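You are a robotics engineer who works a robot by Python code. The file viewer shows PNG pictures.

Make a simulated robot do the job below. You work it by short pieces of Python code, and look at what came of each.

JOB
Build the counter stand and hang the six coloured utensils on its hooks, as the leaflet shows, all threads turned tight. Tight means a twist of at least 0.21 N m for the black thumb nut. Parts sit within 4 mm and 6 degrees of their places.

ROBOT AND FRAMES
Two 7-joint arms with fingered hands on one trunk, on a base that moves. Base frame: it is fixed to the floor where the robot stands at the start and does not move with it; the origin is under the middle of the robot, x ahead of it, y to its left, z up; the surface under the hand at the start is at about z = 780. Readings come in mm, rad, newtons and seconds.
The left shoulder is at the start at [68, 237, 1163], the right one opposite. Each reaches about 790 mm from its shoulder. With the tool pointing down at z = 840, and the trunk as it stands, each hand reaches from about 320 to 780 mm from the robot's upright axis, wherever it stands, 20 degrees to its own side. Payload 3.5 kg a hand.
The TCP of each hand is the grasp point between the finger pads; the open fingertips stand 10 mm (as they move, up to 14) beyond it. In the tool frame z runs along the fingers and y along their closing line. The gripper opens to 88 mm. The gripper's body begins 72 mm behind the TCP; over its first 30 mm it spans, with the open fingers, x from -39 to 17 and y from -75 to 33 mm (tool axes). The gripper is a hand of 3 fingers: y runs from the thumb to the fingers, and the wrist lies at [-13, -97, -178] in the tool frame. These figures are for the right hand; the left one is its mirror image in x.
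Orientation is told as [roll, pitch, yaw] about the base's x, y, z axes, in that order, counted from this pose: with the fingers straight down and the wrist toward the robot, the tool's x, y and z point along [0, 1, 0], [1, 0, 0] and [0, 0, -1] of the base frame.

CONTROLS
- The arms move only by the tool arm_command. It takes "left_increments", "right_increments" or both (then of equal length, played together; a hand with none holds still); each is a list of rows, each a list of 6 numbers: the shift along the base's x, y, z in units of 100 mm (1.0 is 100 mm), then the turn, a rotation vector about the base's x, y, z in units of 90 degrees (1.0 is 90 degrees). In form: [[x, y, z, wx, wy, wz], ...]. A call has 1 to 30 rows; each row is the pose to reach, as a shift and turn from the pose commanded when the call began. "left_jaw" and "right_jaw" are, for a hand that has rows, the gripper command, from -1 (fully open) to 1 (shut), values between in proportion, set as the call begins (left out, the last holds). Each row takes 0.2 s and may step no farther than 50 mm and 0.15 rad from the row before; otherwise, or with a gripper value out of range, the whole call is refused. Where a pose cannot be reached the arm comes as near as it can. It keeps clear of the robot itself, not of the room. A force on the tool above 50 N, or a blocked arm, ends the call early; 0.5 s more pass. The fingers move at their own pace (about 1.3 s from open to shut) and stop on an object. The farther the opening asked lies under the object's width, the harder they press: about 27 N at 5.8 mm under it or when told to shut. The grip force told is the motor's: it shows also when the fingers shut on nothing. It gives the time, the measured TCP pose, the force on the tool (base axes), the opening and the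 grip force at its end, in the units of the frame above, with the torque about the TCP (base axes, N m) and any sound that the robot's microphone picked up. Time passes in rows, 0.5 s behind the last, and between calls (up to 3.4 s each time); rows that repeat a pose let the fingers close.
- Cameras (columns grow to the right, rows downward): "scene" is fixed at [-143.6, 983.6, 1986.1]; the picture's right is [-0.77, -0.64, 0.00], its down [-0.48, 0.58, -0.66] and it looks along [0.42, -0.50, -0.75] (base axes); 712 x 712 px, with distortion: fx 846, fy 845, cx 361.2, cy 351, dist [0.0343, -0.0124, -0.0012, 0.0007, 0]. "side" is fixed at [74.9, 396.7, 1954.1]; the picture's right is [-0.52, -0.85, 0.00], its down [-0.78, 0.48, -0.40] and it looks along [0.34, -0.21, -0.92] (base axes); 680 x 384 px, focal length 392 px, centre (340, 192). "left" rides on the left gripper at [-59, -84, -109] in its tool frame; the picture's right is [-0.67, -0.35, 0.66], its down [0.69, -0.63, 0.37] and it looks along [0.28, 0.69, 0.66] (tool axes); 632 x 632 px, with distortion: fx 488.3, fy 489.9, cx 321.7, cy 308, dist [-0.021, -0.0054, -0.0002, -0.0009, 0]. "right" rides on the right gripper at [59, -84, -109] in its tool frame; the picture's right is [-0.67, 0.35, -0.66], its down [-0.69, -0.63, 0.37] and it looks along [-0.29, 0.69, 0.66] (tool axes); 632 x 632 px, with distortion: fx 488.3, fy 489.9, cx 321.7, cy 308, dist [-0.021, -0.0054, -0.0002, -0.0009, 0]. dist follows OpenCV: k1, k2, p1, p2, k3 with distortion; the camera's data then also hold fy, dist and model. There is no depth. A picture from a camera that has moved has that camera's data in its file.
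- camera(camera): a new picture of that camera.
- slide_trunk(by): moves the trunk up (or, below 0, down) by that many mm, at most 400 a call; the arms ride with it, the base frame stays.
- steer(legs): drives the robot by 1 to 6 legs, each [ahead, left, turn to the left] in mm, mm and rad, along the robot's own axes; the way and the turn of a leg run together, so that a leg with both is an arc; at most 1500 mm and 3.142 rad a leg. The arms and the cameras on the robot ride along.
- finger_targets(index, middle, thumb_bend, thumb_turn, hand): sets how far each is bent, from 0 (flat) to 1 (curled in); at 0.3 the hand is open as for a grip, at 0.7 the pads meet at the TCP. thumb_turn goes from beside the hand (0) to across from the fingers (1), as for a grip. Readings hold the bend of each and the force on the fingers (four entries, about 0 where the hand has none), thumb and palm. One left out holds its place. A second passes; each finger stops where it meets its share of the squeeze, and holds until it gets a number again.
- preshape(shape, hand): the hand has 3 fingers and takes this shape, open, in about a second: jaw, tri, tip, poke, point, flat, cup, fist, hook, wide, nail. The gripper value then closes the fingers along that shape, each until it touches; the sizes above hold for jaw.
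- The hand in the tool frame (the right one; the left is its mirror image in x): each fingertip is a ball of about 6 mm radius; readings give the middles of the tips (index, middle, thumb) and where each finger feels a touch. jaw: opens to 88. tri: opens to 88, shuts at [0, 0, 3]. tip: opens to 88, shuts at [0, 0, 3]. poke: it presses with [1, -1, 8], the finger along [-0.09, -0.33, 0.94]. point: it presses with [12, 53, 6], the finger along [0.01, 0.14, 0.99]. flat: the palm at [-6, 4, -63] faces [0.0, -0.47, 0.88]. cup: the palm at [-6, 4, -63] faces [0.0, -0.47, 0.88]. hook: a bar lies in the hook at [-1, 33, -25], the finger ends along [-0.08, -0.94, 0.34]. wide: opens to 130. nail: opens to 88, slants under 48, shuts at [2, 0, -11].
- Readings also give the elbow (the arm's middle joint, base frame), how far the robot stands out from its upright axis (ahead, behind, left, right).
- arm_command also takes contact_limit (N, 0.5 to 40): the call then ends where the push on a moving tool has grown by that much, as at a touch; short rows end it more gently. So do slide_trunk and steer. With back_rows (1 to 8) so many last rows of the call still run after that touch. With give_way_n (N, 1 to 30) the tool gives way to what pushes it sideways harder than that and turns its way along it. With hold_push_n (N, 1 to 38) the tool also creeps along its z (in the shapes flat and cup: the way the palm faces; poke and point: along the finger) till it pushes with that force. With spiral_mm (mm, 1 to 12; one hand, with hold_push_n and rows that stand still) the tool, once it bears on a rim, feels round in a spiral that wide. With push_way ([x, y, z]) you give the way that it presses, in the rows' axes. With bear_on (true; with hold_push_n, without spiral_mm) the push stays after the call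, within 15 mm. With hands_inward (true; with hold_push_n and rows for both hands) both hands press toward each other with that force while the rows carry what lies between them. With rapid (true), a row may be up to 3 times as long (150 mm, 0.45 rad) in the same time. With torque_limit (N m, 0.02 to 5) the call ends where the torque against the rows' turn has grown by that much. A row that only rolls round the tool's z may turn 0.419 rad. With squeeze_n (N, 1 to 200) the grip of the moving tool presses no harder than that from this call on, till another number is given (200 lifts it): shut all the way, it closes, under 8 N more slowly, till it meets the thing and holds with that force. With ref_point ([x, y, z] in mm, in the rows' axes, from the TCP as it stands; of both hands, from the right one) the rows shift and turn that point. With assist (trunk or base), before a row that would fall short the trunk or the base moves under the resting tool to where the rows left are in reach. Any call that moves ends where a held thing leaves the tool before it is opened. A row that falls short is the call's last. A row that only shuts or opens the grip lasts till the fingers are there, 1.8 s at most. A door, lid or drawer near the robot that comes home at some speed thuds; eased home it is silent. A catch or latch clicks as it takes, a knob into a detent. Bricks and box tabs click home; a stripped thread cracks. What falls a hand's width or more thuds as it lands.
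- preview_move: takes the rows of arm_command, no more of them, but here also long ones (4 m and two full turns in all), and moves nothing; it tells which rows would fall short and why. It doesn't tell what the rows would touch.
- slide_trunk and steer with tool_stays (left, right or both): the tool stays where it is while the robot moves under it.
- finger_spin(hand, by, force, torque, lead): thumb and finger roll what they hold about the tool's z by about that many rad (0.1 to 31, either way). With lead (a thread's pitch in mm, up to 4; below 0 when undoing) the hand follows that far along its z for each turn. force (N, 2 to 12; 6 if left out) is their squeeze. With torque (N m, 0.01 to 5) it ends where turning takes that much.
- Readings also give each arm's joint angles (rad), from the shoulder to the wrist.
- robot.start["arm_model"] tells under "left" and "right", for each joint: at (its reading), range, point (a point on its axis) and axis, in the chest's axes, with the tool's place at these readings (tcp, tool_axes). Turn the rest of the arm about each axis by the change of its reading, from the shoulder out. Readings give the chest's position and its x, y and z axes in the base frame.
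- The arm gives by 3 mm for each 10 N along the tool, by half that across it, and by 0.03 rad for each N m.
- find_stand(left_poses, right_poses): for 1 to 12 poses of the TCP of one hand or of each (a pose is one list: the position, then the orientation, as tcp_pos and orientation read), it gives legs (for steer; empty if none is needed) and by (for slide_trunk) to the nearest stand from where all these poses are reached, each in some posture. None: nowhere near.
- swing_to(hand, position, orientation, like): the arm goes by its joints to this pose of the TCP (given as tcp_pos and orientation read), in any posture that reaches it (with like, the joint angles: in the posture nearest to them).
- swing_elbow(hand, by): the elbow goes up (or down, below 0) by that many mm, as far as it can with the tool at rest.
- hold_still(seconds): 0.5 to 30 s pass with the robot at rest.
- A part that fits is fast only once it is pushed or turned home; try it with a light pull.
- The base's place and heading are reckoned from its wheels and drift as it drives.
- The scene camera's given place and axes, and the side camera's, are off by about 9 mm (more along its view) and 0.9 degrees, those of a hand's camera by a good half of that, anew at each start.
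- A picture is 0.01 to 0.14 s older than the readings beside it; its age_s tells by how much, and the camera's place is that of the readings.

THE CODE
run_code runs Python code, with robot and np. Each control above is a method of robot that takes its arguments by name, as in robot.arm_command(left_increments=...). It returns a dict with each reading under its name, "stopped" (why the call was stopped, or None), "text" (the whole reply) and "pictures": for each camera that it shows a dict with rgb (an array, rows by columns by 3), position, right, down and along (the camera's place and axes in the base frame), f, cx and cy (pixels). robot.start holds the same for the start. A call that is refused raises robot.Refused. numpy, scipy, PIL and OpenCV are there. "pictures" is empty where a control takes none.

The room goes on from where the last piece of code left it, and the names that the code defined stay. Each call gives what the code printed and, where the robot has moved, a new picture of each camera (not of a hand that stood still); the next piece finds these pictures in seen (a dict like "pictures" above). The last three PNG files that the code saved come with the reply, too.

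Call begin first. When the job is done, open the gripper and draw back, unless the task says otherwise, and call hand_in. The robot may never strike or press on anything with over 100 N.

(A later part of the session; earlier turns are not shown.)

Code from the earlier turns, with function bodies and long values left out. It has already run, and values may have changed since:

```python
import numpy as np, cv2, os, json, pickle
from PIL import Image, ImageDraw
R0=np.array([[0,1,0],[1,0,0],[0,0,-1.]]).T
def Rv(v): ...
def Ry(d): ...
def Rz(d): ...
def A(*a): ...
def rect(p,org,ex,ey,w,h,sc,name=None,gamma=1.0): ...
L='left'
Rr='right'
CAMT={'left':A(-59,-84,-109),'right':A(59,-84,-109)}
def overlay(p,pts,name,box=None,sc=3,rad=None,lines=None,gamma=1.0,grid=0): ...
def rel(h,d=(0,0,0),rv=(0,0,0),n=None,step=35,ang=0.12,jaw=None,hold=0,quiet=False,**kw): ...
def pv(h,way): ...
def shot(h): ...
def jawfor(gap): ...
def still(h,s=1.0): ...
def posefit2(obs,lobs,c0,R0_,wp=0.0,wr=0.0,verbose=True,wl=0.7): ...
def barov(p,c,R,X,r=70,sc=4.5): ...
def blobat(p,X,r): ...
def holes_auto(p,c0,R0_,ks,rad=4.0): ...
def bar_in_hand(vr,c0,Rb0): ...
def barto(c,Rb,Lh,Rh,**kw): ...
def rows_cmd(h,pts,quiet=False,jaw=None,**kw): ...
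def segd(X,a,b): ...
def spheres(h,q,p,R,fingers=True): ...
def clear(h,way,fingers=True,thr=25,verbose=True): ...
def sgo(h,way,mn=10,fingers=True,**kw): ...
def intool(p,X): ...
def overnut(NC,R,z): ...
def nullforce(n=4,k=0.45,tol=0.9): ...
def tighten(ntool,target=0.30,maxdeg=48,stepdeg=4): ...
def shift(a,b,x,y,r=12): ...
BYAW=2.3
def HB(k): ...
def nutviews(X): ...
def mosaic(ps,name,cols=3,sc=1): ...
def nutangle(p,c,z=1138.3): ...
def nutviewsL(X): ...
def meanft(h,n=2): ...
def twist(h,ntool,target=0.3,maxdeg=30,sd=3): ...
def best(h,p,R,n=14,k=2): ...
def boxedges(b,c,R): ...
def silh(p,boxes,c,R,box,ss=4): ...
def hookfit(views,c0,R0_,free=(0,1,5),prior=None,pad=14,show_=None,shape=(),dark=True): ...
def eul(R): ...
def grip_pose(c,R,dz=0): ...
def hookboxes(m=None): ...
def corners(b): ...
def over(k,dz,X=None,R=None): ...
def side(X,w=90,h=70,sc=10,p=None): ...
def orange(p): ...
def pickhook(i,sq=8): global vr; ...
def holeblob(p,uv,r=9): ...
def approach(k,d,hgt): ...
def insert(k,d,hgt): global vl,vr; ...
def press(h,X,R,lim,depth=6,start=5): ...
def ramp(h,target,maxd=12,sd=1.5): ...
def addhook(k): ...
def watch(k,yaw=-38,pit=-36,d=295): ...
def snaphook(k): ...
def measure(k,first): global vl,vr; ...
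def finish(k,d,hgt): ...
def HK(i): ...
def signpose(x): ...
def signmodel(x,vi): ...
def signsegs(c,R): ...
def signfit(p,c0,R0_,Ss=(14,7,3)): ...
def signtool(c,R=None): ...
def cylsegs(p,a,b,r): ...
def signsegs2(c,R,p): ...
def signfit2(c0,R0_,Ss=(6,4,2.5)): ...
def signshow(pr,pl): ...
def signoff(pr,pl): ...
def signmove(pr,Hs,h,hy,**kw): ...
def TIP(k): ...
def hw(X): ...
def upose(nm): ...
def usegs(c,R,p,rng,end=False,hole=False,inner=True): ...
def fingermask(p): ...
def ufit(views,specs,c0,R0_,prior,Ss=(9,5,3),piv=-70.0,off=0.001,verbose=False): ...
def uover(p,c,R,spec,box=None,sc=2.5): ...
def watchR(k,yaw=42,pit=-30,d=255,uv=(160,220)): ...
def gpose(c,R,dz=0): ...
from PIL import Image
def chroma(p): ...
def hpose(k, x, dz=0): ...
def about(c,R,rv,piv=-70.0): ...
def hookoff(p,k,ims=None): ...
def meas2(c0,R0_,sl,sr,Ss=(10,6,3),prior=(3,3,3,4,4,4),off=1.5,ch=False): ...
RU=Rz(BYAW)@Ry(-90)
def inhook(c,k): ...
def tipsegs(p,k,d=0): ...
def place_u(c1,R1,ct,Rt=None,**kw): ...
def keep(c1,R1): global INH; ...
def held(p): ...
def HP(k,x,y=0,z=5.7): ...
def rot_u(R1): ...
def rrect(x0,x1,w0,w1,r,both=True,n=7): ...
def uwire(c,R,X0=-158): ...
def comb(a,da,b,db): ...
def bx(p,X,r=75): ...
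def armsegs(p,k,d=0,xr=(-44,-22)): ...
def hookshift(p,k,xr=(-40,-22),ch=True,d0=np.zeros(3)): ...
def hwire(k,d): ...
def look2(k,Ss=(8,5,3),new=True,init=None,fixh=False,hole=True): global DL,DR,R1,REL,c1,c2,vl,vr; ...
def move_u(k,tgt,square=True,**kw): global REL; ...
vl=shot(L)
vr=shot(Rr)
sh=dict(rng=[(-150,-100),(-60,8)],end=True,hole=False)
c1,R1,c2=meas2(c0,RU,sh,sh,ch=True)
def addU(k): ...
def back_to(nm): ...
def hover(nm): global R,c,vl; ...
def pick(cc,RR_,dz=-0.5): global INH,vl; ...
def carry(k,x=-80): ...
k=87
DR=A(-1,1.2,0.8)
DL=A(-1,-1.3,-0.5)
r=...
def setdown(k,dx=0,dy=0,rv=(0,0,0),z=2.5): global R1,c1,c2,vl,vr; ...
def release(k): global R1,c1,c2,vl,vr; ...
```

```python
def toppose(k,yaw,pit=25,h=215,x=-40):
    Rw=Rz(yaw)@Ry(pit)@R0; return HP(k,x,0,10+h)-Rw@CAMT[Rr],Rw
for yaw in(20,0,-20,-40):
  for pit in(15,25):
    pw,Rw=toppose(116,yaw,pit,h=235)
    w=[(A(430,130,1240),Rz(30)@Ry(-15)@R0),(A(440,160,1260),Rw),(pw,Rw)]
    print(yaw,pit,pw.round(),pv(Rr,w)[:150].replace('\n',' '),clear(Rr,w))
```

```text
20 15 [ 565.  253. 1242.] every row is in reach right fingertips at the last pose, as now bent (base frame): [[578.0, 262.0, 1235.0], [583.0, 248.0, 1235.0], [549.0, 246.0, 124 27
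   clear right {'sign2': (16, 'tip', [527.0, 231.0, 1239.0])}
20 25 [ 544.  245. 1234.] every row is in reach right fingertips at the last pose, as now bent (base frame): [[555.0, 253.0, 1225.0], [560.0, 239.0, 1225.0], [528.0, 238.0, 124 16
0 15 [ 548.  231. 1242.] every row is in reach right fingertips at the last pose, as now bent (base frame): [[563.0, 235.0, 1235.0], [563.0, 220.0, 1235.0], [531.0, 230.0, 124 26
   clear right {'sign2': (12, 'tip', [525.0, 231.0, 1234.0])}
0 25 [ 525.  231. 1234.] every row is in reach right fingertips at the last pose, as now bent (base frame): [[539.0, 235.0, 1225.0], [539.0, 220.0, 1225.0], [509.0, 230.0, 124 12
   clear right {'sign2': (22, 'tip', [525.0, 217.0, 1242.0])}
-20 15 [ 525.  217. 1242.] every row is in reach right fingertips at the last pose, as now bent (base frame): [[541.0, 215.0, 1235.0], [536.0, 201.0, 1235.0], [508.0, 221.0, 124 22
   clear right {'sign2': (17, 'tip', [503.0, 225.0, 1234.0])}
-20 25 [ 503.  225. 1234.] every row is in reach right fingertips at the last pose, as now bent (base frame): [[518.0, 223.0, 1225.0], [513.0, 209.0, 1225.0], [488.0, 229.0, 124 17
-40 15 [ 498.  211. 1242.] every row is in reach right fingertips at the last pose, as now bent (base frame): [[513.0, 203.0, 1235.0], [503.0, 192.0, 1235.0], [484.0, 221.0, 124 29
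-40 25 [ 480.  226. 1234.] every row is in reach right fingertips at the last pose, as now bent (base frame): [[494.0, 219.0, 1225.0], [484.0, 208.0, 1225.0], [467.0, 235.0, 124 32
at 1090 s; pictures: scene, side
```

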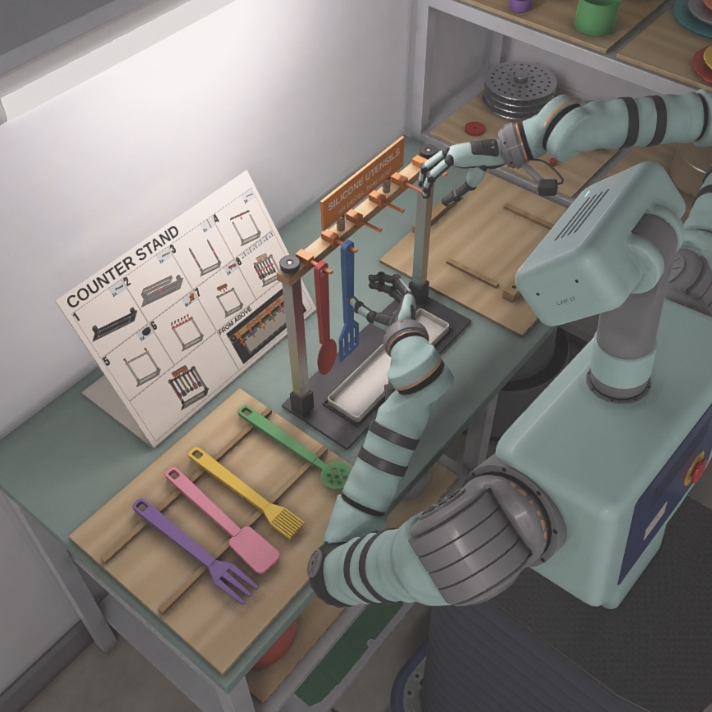

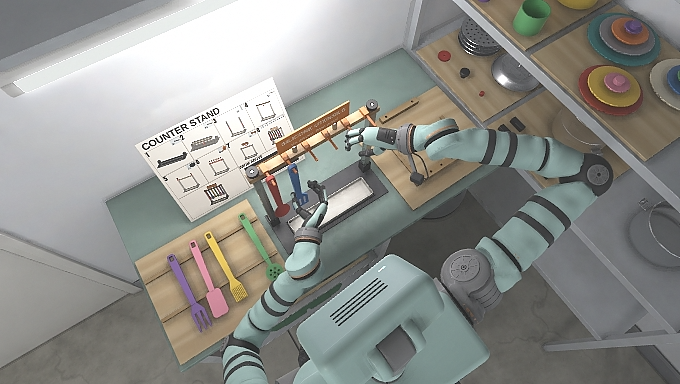

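```python
cc,RR_=hover('yellow')
pw,Rw=toppose(116,-40,25,h=235)
sgo(Rr,[(A(425,130,1240),Rz(30)@Ry(-15)@R0),(A(435,160,1255),Rw),(pw,Rw)],mn=25)
vt=shot(Rr)
def tophook(p,k,z=9,sc=7,gamma=0.8):
    X=Rz(BYAW)@A(1,0,0); Y=Rz(BYAW)@A(0,1,0)
    o=rect(p,HP(k,20,29,z),-Y,-X,58,85,sc,gamma=gamma); im=Image.fromarray(o); d=ImageDraw.Draw(im)
    for x in(-16,-30.3,-40.3,-55.4):
        for y0,y1 in((29,16),(-16,-29)): d.line([(29-y0)*sc,(20-x)*sc,(29-y1)*sc,(20-x)*sc],fill=(0,255,255))
    d.line([29*sc,(20+58)*sc,29*sc,(20+65)*sc],fill=(0,255,255))
    return im
mosaic([tophook(vt,145,sc=9),tophook(vt,87,sc=9),tophook(vt,29,sc=9)],'b.png',3)
```

```text
L t 1096.3 p [515.6 542.7 837. ] est [515.5 541.  835.8] o [  0.1   0.5 -88.6] F [ 0.1 -0.3  0.6] T [-0.01 -0.01 -0.01] gap 35.1 gf 0.0 el [ 275.  764. 1094.] 
fit [ 1.22 -0.86  0.   -0.    0.    0.26  0.    0.    0.  ] med 0.3 0.0:14/1.9 0.1:13/-0.3 0.3:14/-0.0 0.4:14/0.0
shift of grip point [ 1.2 -0.8  0. ] yaw 1.3 -> 1.5
 R t 1101.1 p [ 479.7  222.6 1234.2] est [ 480.3  225.1 1234.3] o [  0.1  24.9 -39.9] F [-0.1  0.9 -0.4] T [ 0.04 -0.01  0.02] gap 22.7 gf 0.0 el [ 287.   -1. 1377.]
at 1101 s; pictures: scene, right, left, side, a.png, b.png
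```

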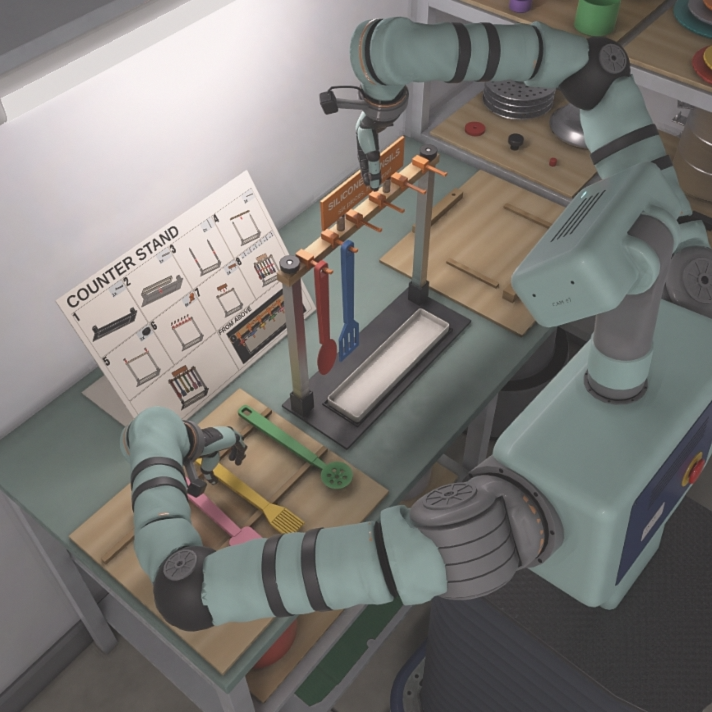

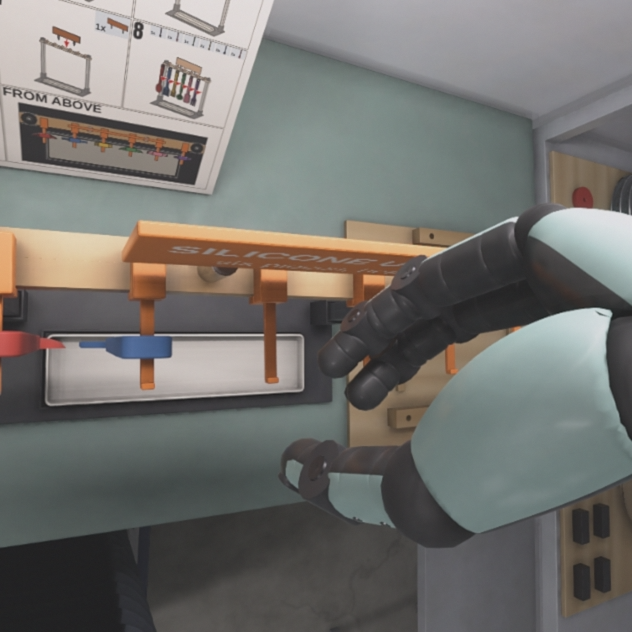

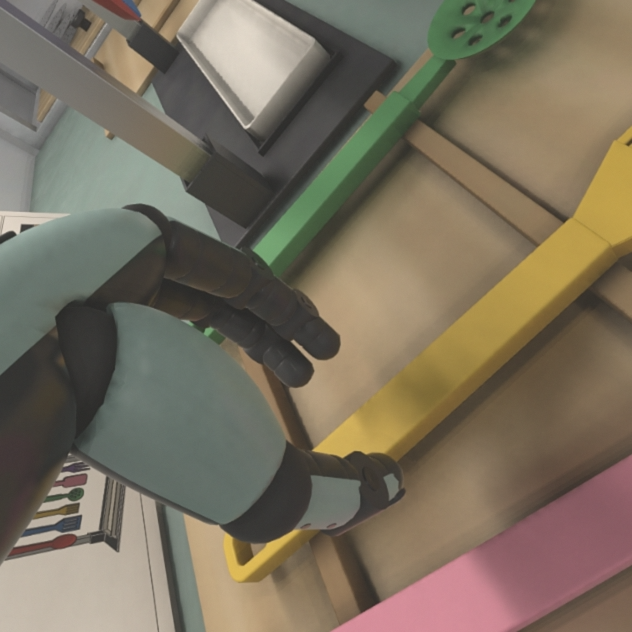

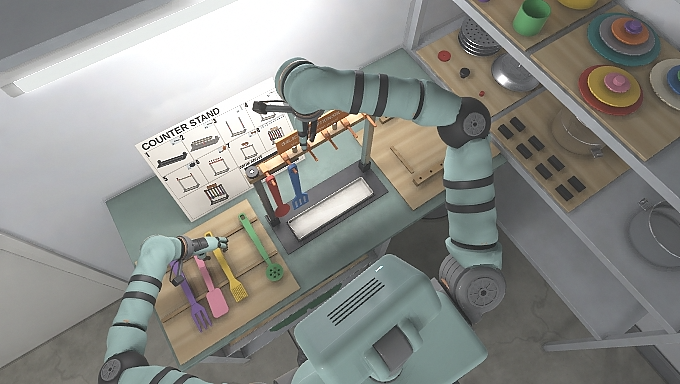

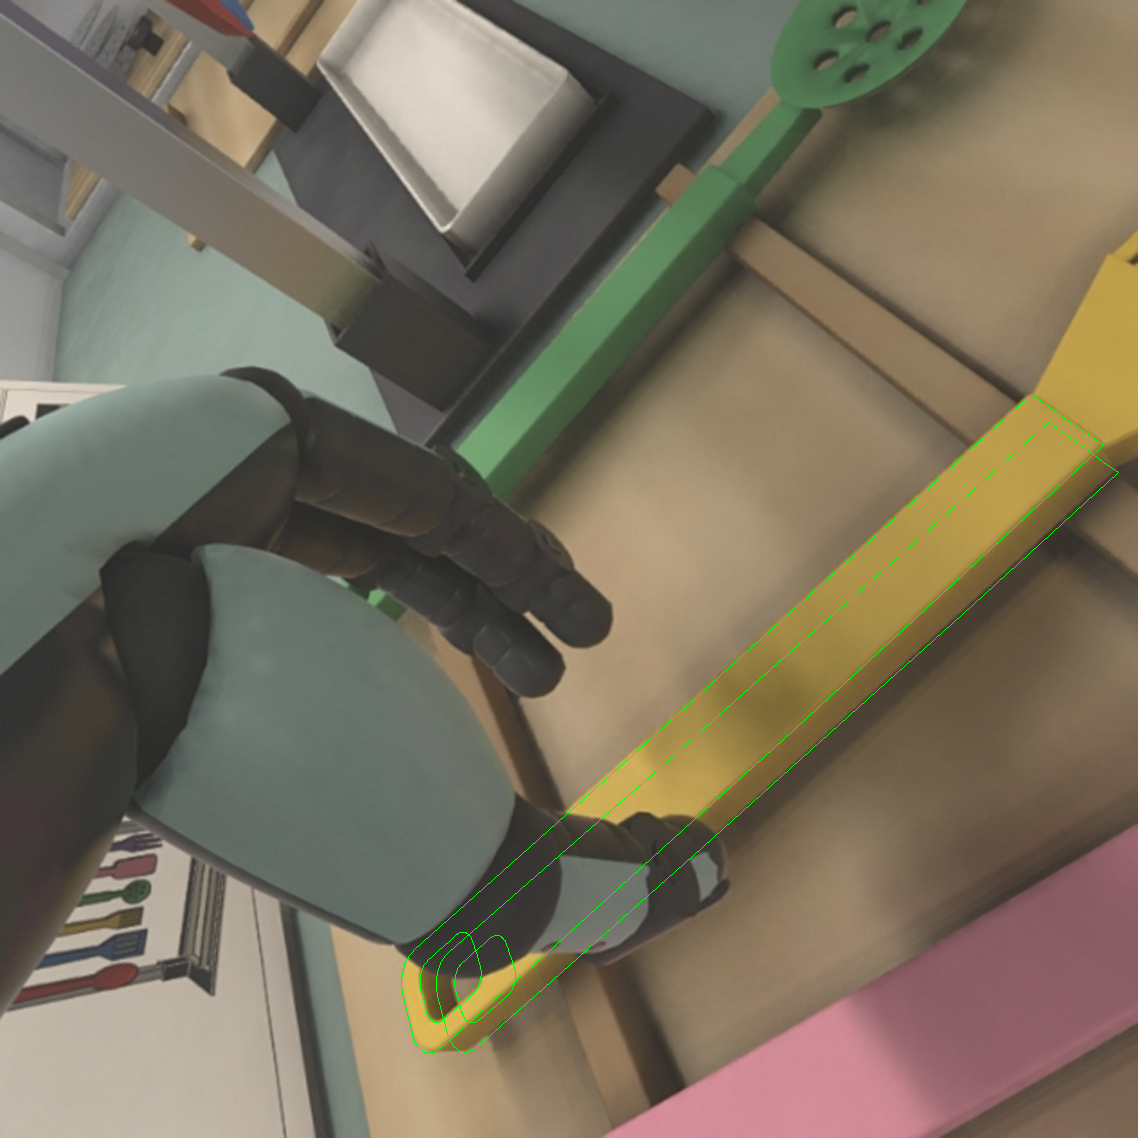

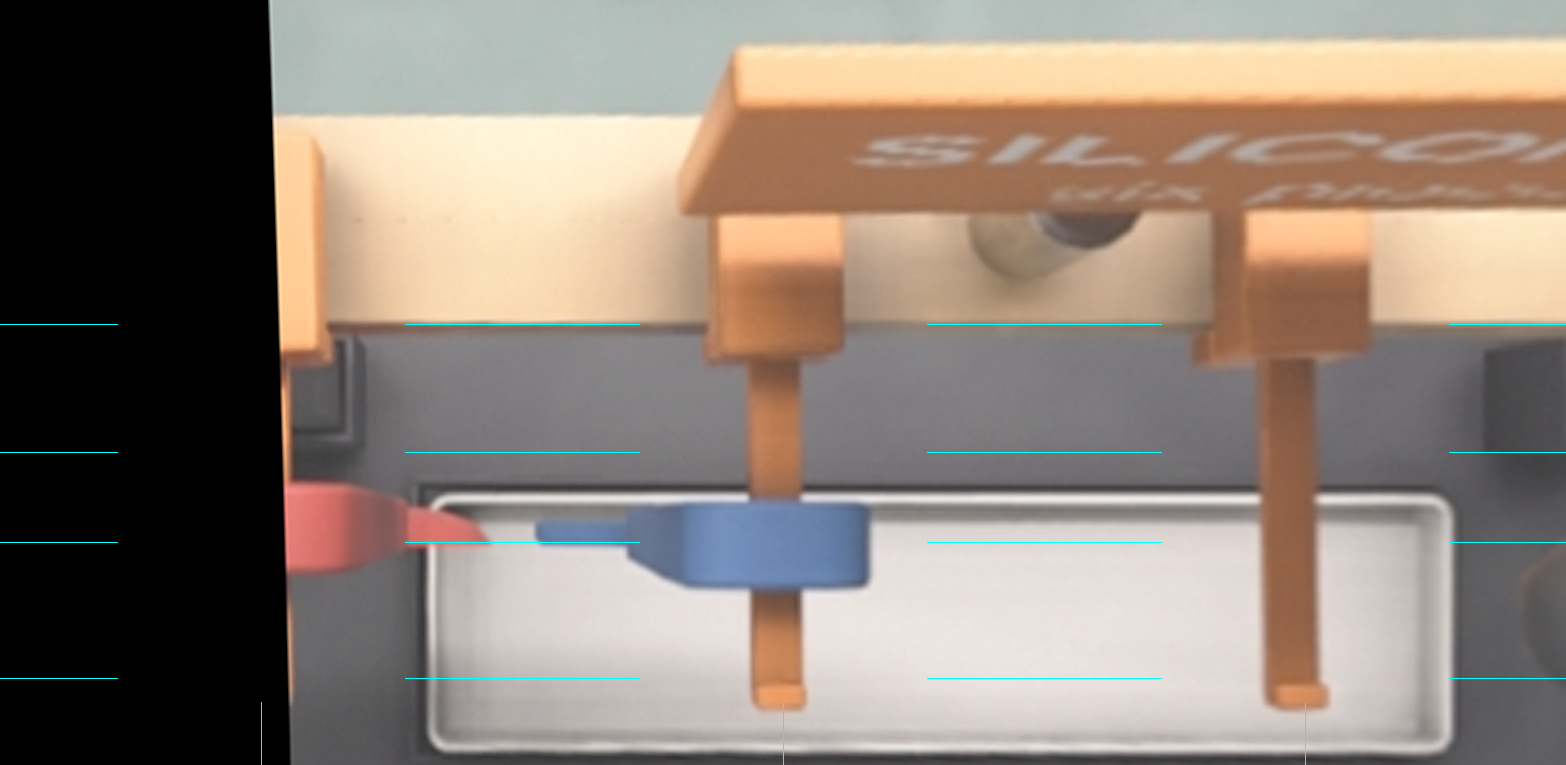

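```python
sgo(Rr,[(A(435,160,1255),Rw),(A(425,100,1235),Rz(30)@Ry(-15)@R0)],mn=25,quiet=True)
watchR(29)
pick(cc,RR_)
```

```text
R t 1106.5 p [ 441.3   67.  1168.2] est [ 441.7   65.9 1168.4] o [ -0.2 -30.1  42.3] F [ 0.7 -1.   0.8] T [0.01 0.01 0.01] gap 22.7 gf 0.0 el [  66. -196. 1287.] 
 L t 1108.5 p [515.7 538.7 804.2] est [516.5 539.  804.7] o [  0.3   0.1 -88.6] F [-0.6  0.4 -0.1] T [0.02 0.   0.01] gap 35.1 gf 0.1 el [ 280.  754. 1074.] 
 L t 1110.4 p [516.2 539.1 805.7] est [516.4 539.  805. ] o [  0.3   0.1 -88.6] F [ 0.   0.2 -0.6] T [ 0.   -0.02 -0.03] gap 13.0 gf 13.6 el [ 275.  756. 1076.] 
   tips [[-4.0, 12.2, 3.1], [10.2, 12.2, 4.2], [-0.2, -14.5, 3.3]] ff [7.9, 5.4, 0.0, 0.0, 13.2, 0.1] bend [0.65, 0.64, 0.63, 1.0]
 L t 1111.6 p [516.1 537.3 830.5] est [516.3 538.6 829.4] o [  0.1  -0.1 -88.6] F [-0.5  0.6 -0.7] T [ 0.01 -0.01  0.01] gap 12.9 gf 14.2 el [ 278.  762. 1092.] 
   tips [[-4.0, 12.2, 3.1], [10.2, 12.2, 4.2], [-0.2, -14.5, 3.3]] ff [7.6, 5.4, 0.0, 0.0, 13.2, 0.0] bend [0.65, 0.64, 0.63, 1.0]
at 1112 s; pictures: scene, right, left, side, a.png
```

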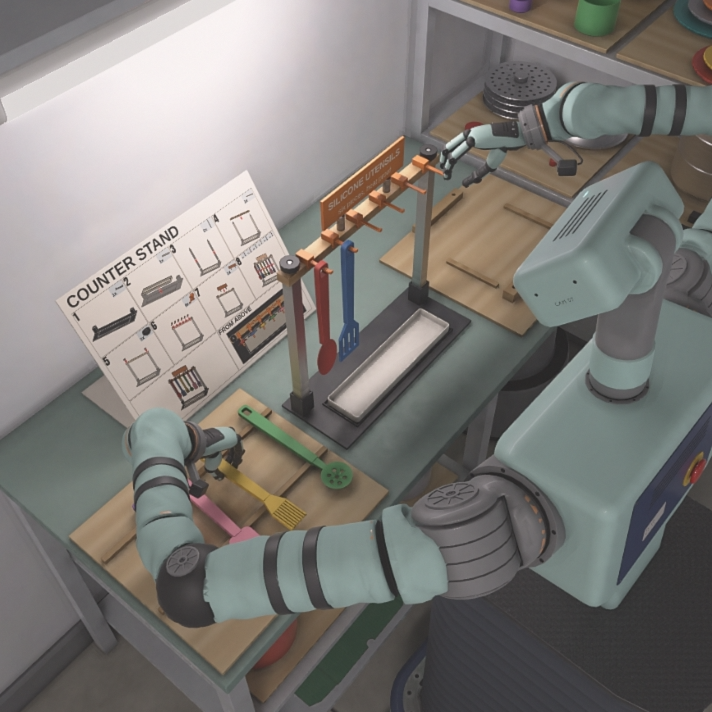

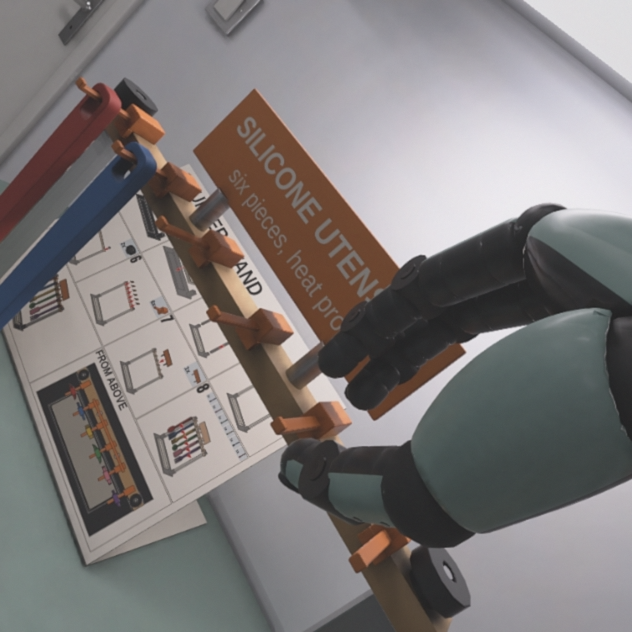

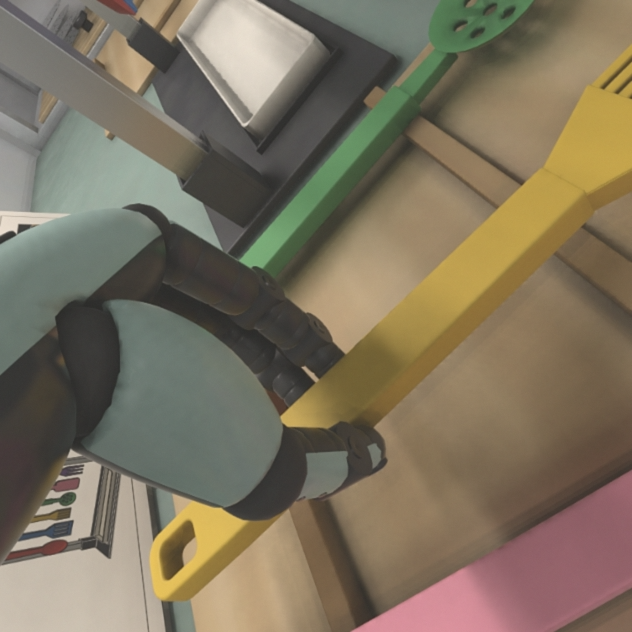

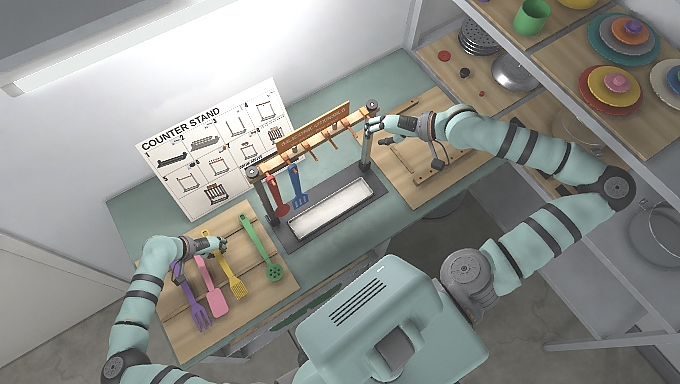

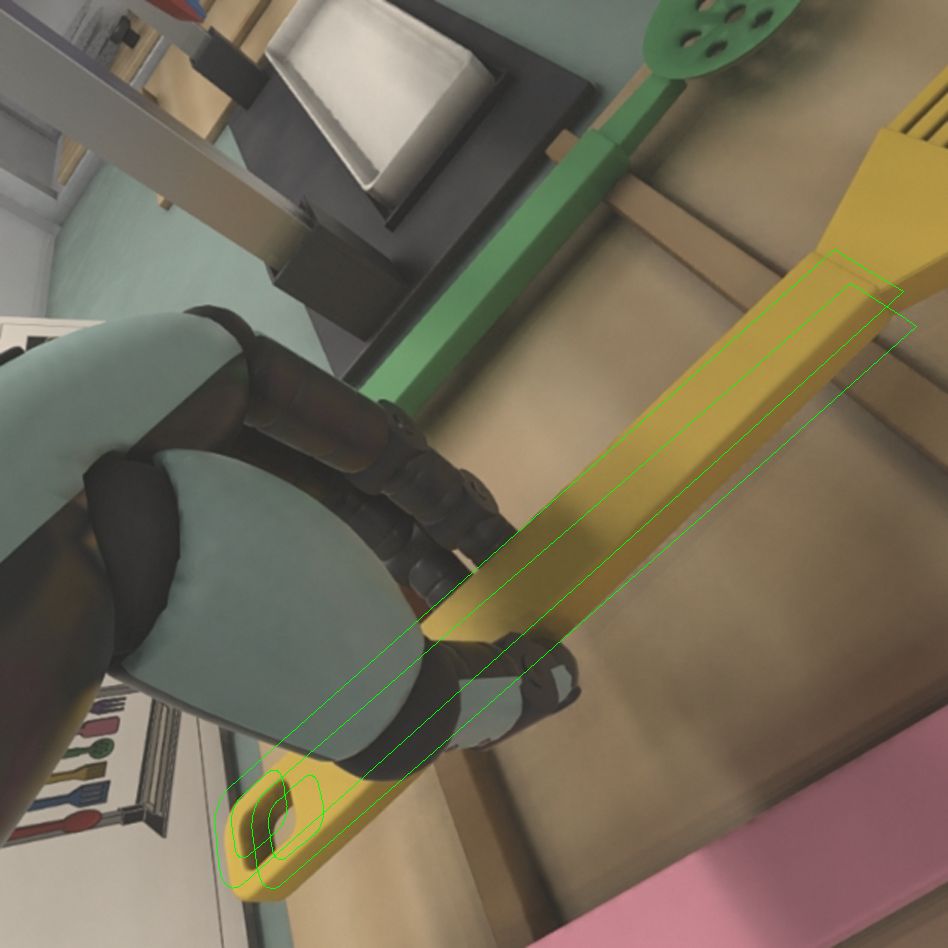

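```python
k=29; carry(k)
DL=A(-0.8,-1,0); DR=A(-1,1.2,0.8)
look2(k,Ss=(12,7,4,3))
```

```text
L t 1118.5 p [ 455.9  200.3 1060.4] est [ 456.2  201.4 1059.2] o [ 90.   -0.1 -87.9] F [-0.1  0.  -1.2] T [0.05 0.03 0.  ] gap 12.3 gf 13.7 el [243. 539. 927.] 
   tips [[-4.2, 11.1, 3.5], [9.0, 11.3, 3.1], [1.0, -15.0, 3.3]] ff [7.7, 5.6, 0.0, 0.0, 13.1, 0.0] bend [0.65, 0.65, 0.63, 1.0]
fit [-0.04 -0.02 -1.21  0.85  1.21  0.72 -3.31 -3.03  3.67] med 0.27 0.0:14/-0.0 0.1:14/0.1 0.2:8/0.1 0.3:13/-0.5 0.4:14/0.2 0.5:14/-0.2 0.6:14/-0.1 1.0:11/-0.7 1.1:14/-0.0 1.4:14/0.5 1.5:14/0.3 1.6:14/-0.5
DL [-0.8 -1.  -1.3] DR [-1.   1.1 -0.4] hole L [-82.    1.8   6.9] R [-85.3  -3.1   9.6] => REL [-81.5   1.2   7.5] mis 0.3 rot [ 0.7 -1.7  0.8]
at 1119 s; pictures: scene, left, side, a.png
```

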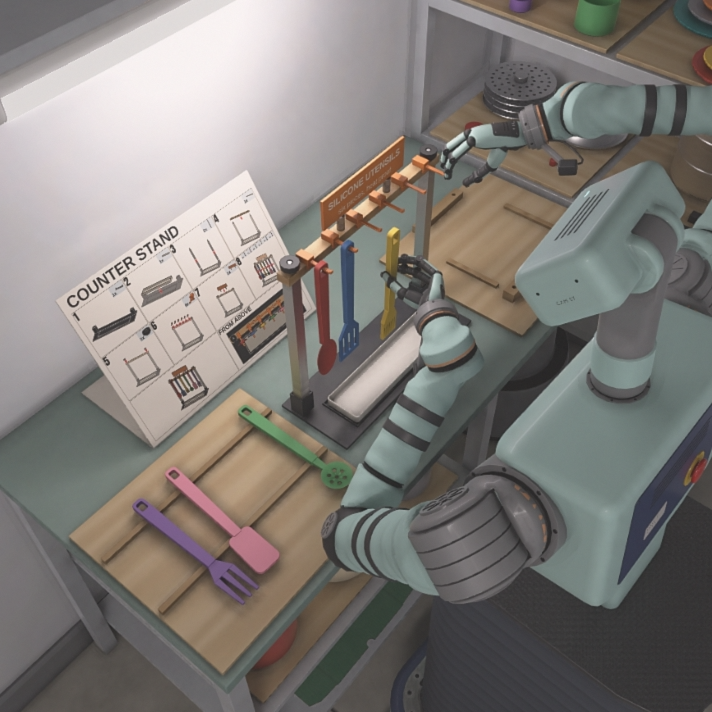

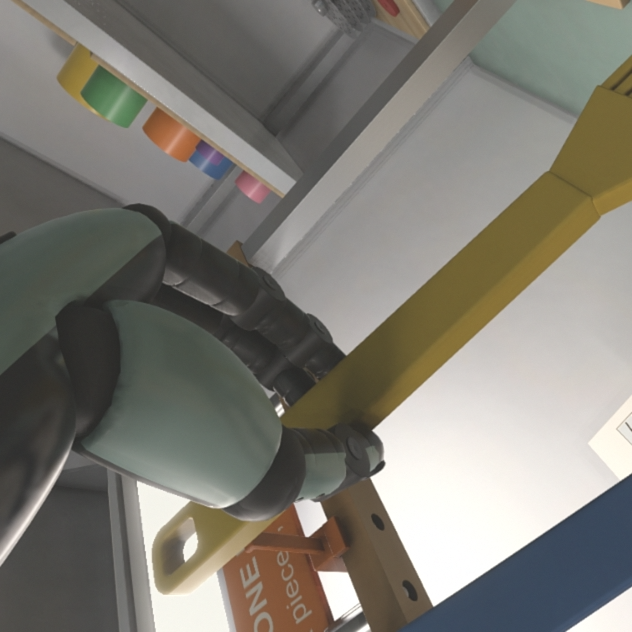

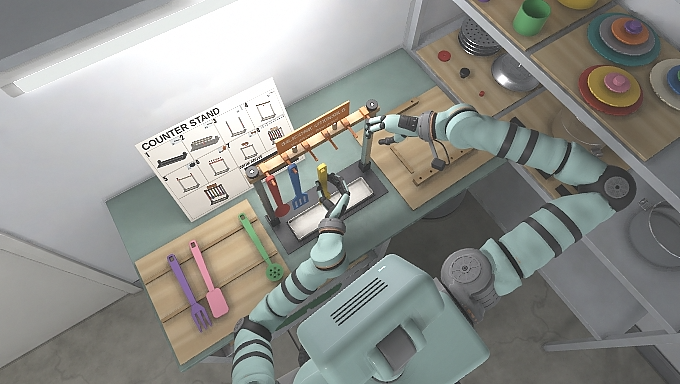

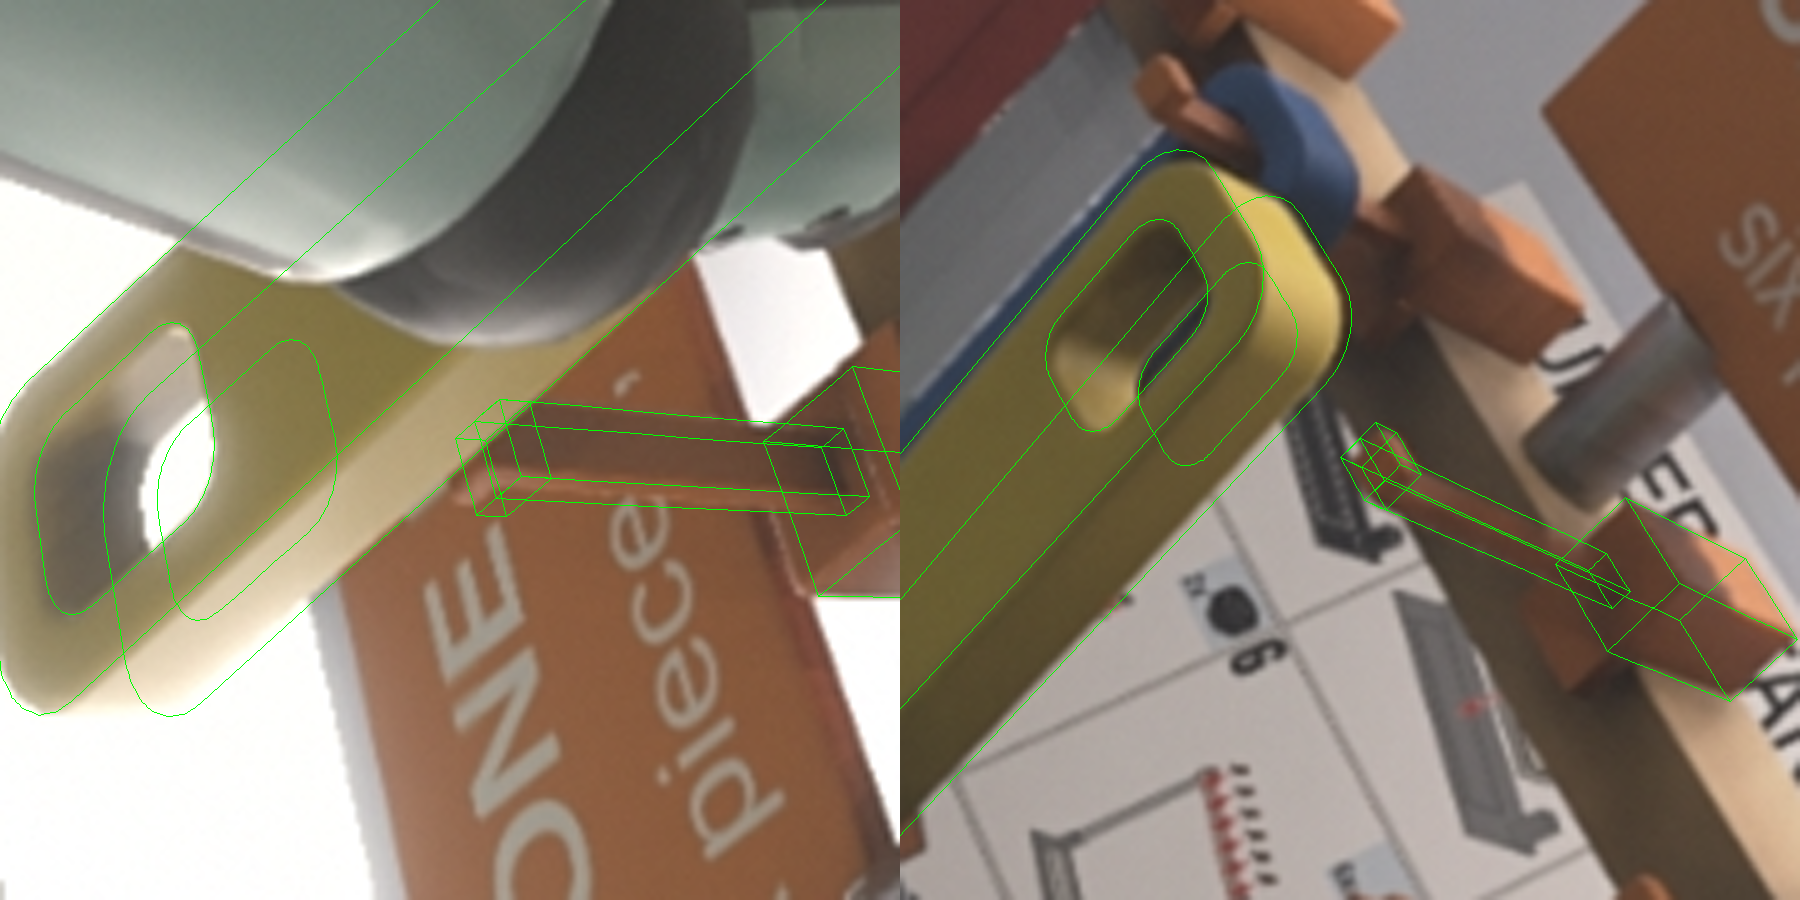

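```python
move_u(k,(-65.5,0,5.9),n=3)
look2(k,Ss=(6,4,3),fixh=True)
```

```text
L t 1119.6 p [ 470.6  203.8 1057.7] est [ 470.2  202.2 1057.7] o [ 87.9   0.9 -88.3] F [ 0.5 -0.2 -0.5] T [-0.01  0.01 -0.03] gap 12.2 gf 14.3 el [251. 540. 929.] 
fit [ 0.15  0.02 -0.03  0.96  0.02  0.13 -2.35 -1.34  1.59] med 0.26 0.0:14/0.0 0.1:14/0.1 0.2:9/0.3 0.3:13/-0.5 0.4:14/-0.0 0.5:14/-0.1 0.6:14/0.1 1.0:13/-0.1 1.1:13/-0.2 1.2:1/0.3 1.3:1/0.9 1.4:14/1.8 1.5:12/0.8 1.6:14/-0.3
DL [-0.8 -1.  -1.3] DR [-1.   1.1 -0.4] hole L [-65.8   2.3   4.9] R [-68.1  -1.    5.5] => REL [-65.7   1.8   4.6] mis 1.1 rot [1.2 0.2 0.1]
at 1120 s; pictures: scene, left, side, a.png
```

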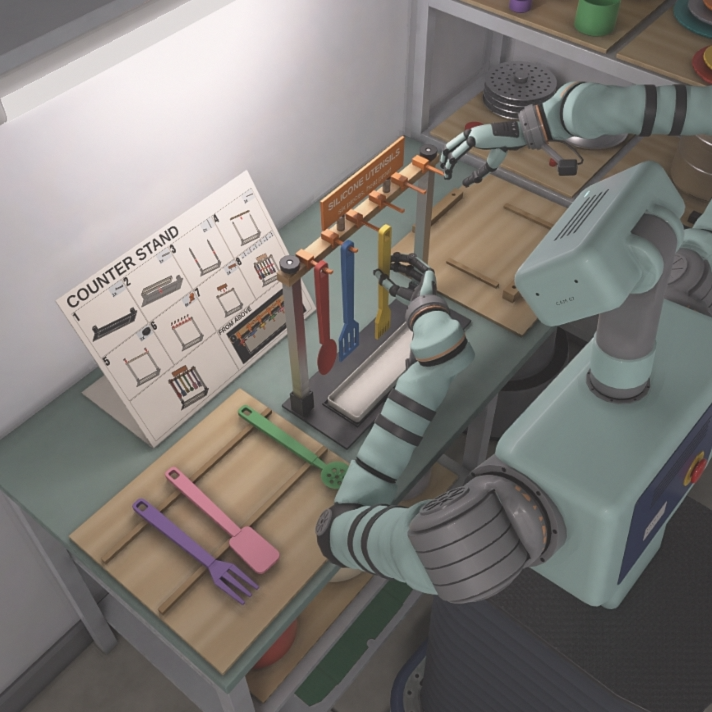

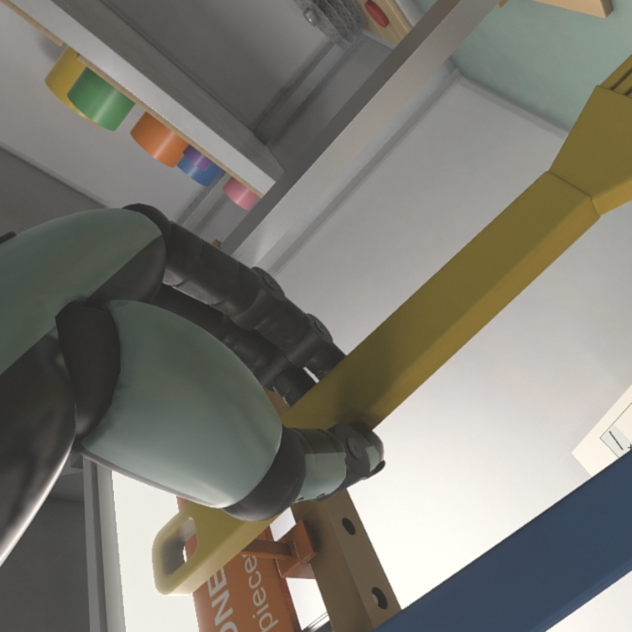

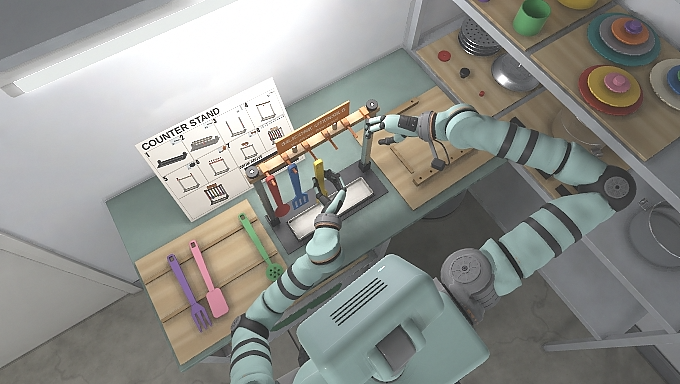

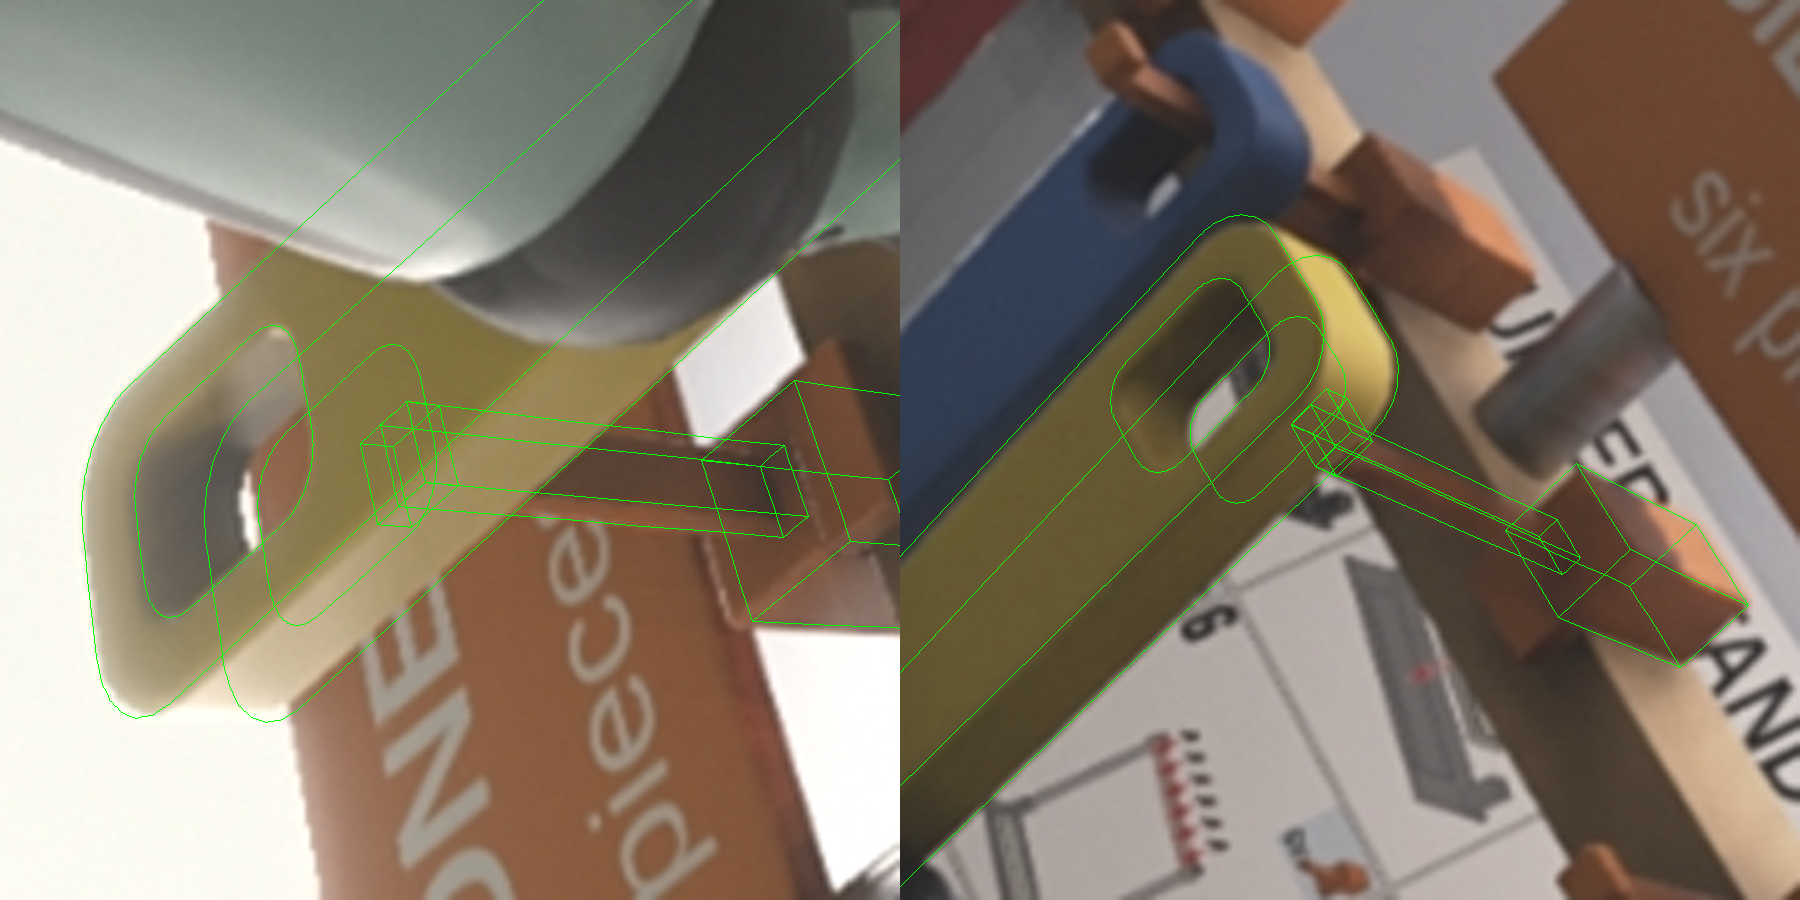

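```python
def thread(k,xt=-35.0):
    move_u(k,(-63,0,5.9),square=False,n=1,quiet=True)
    r=move_u(k,(-46,0,5.9),square=False,n=7,contact_limit=2)
    if not r['stopped']: r=move_u(k,(xt,0,2.5),square=False,n=4,contact_limit=2)
    look2(k,Ss=(5,3),fixh=True,hole=False)
REL=A(-65.6,1.3,4.8); thread(k)
```

```text
L t 1122.0 p [ 489.   200.7 1058.5] est [ 489.9  201.6 1058.6] o [ 87.9   0.9 -88.3] F [ 0.  -0.6 -0.1] T [-0.03 -0.02  0.06] gap 13.4 gf 13.2 el [262. 544. 941.] 
 L t 1123.2 p [ 501.8  204.  1055.4] est [ 501.1  202.6 1055.3] o [ 87.9   0.9 -88.3] F [ 0.1  0.4 -0.7] T [0.03 0.05 0.03] gap 12.6 gf 13.9 el [267. 545. 945.] 
fit [-0.45 -0.06 -0.2  -3.74 -1.18  1.14 -0.52  1.18  0.14] med 0.19 0.0:14/-0.1 0.1:14/0.2 0.2:10/0.5 0.3:13/-0.8 0.4:14/0.0 1.0:12/0.0 1.1:11/-0.0 1.2:4/-0.3 1.3:4/0.2 1.4:5/0.1
DL [-0.8 -1.  -1.3] DR [-1.   1.1 -0.4] hole L [-36.    2.3   2. ] R [-36.4   1.5   1.2] => REL [-36.1   2.2   1.4] mis 1.1 rot [-2.5 -1.   1.2]
at 1123 s; pictures: scene, left, side, a.png
```

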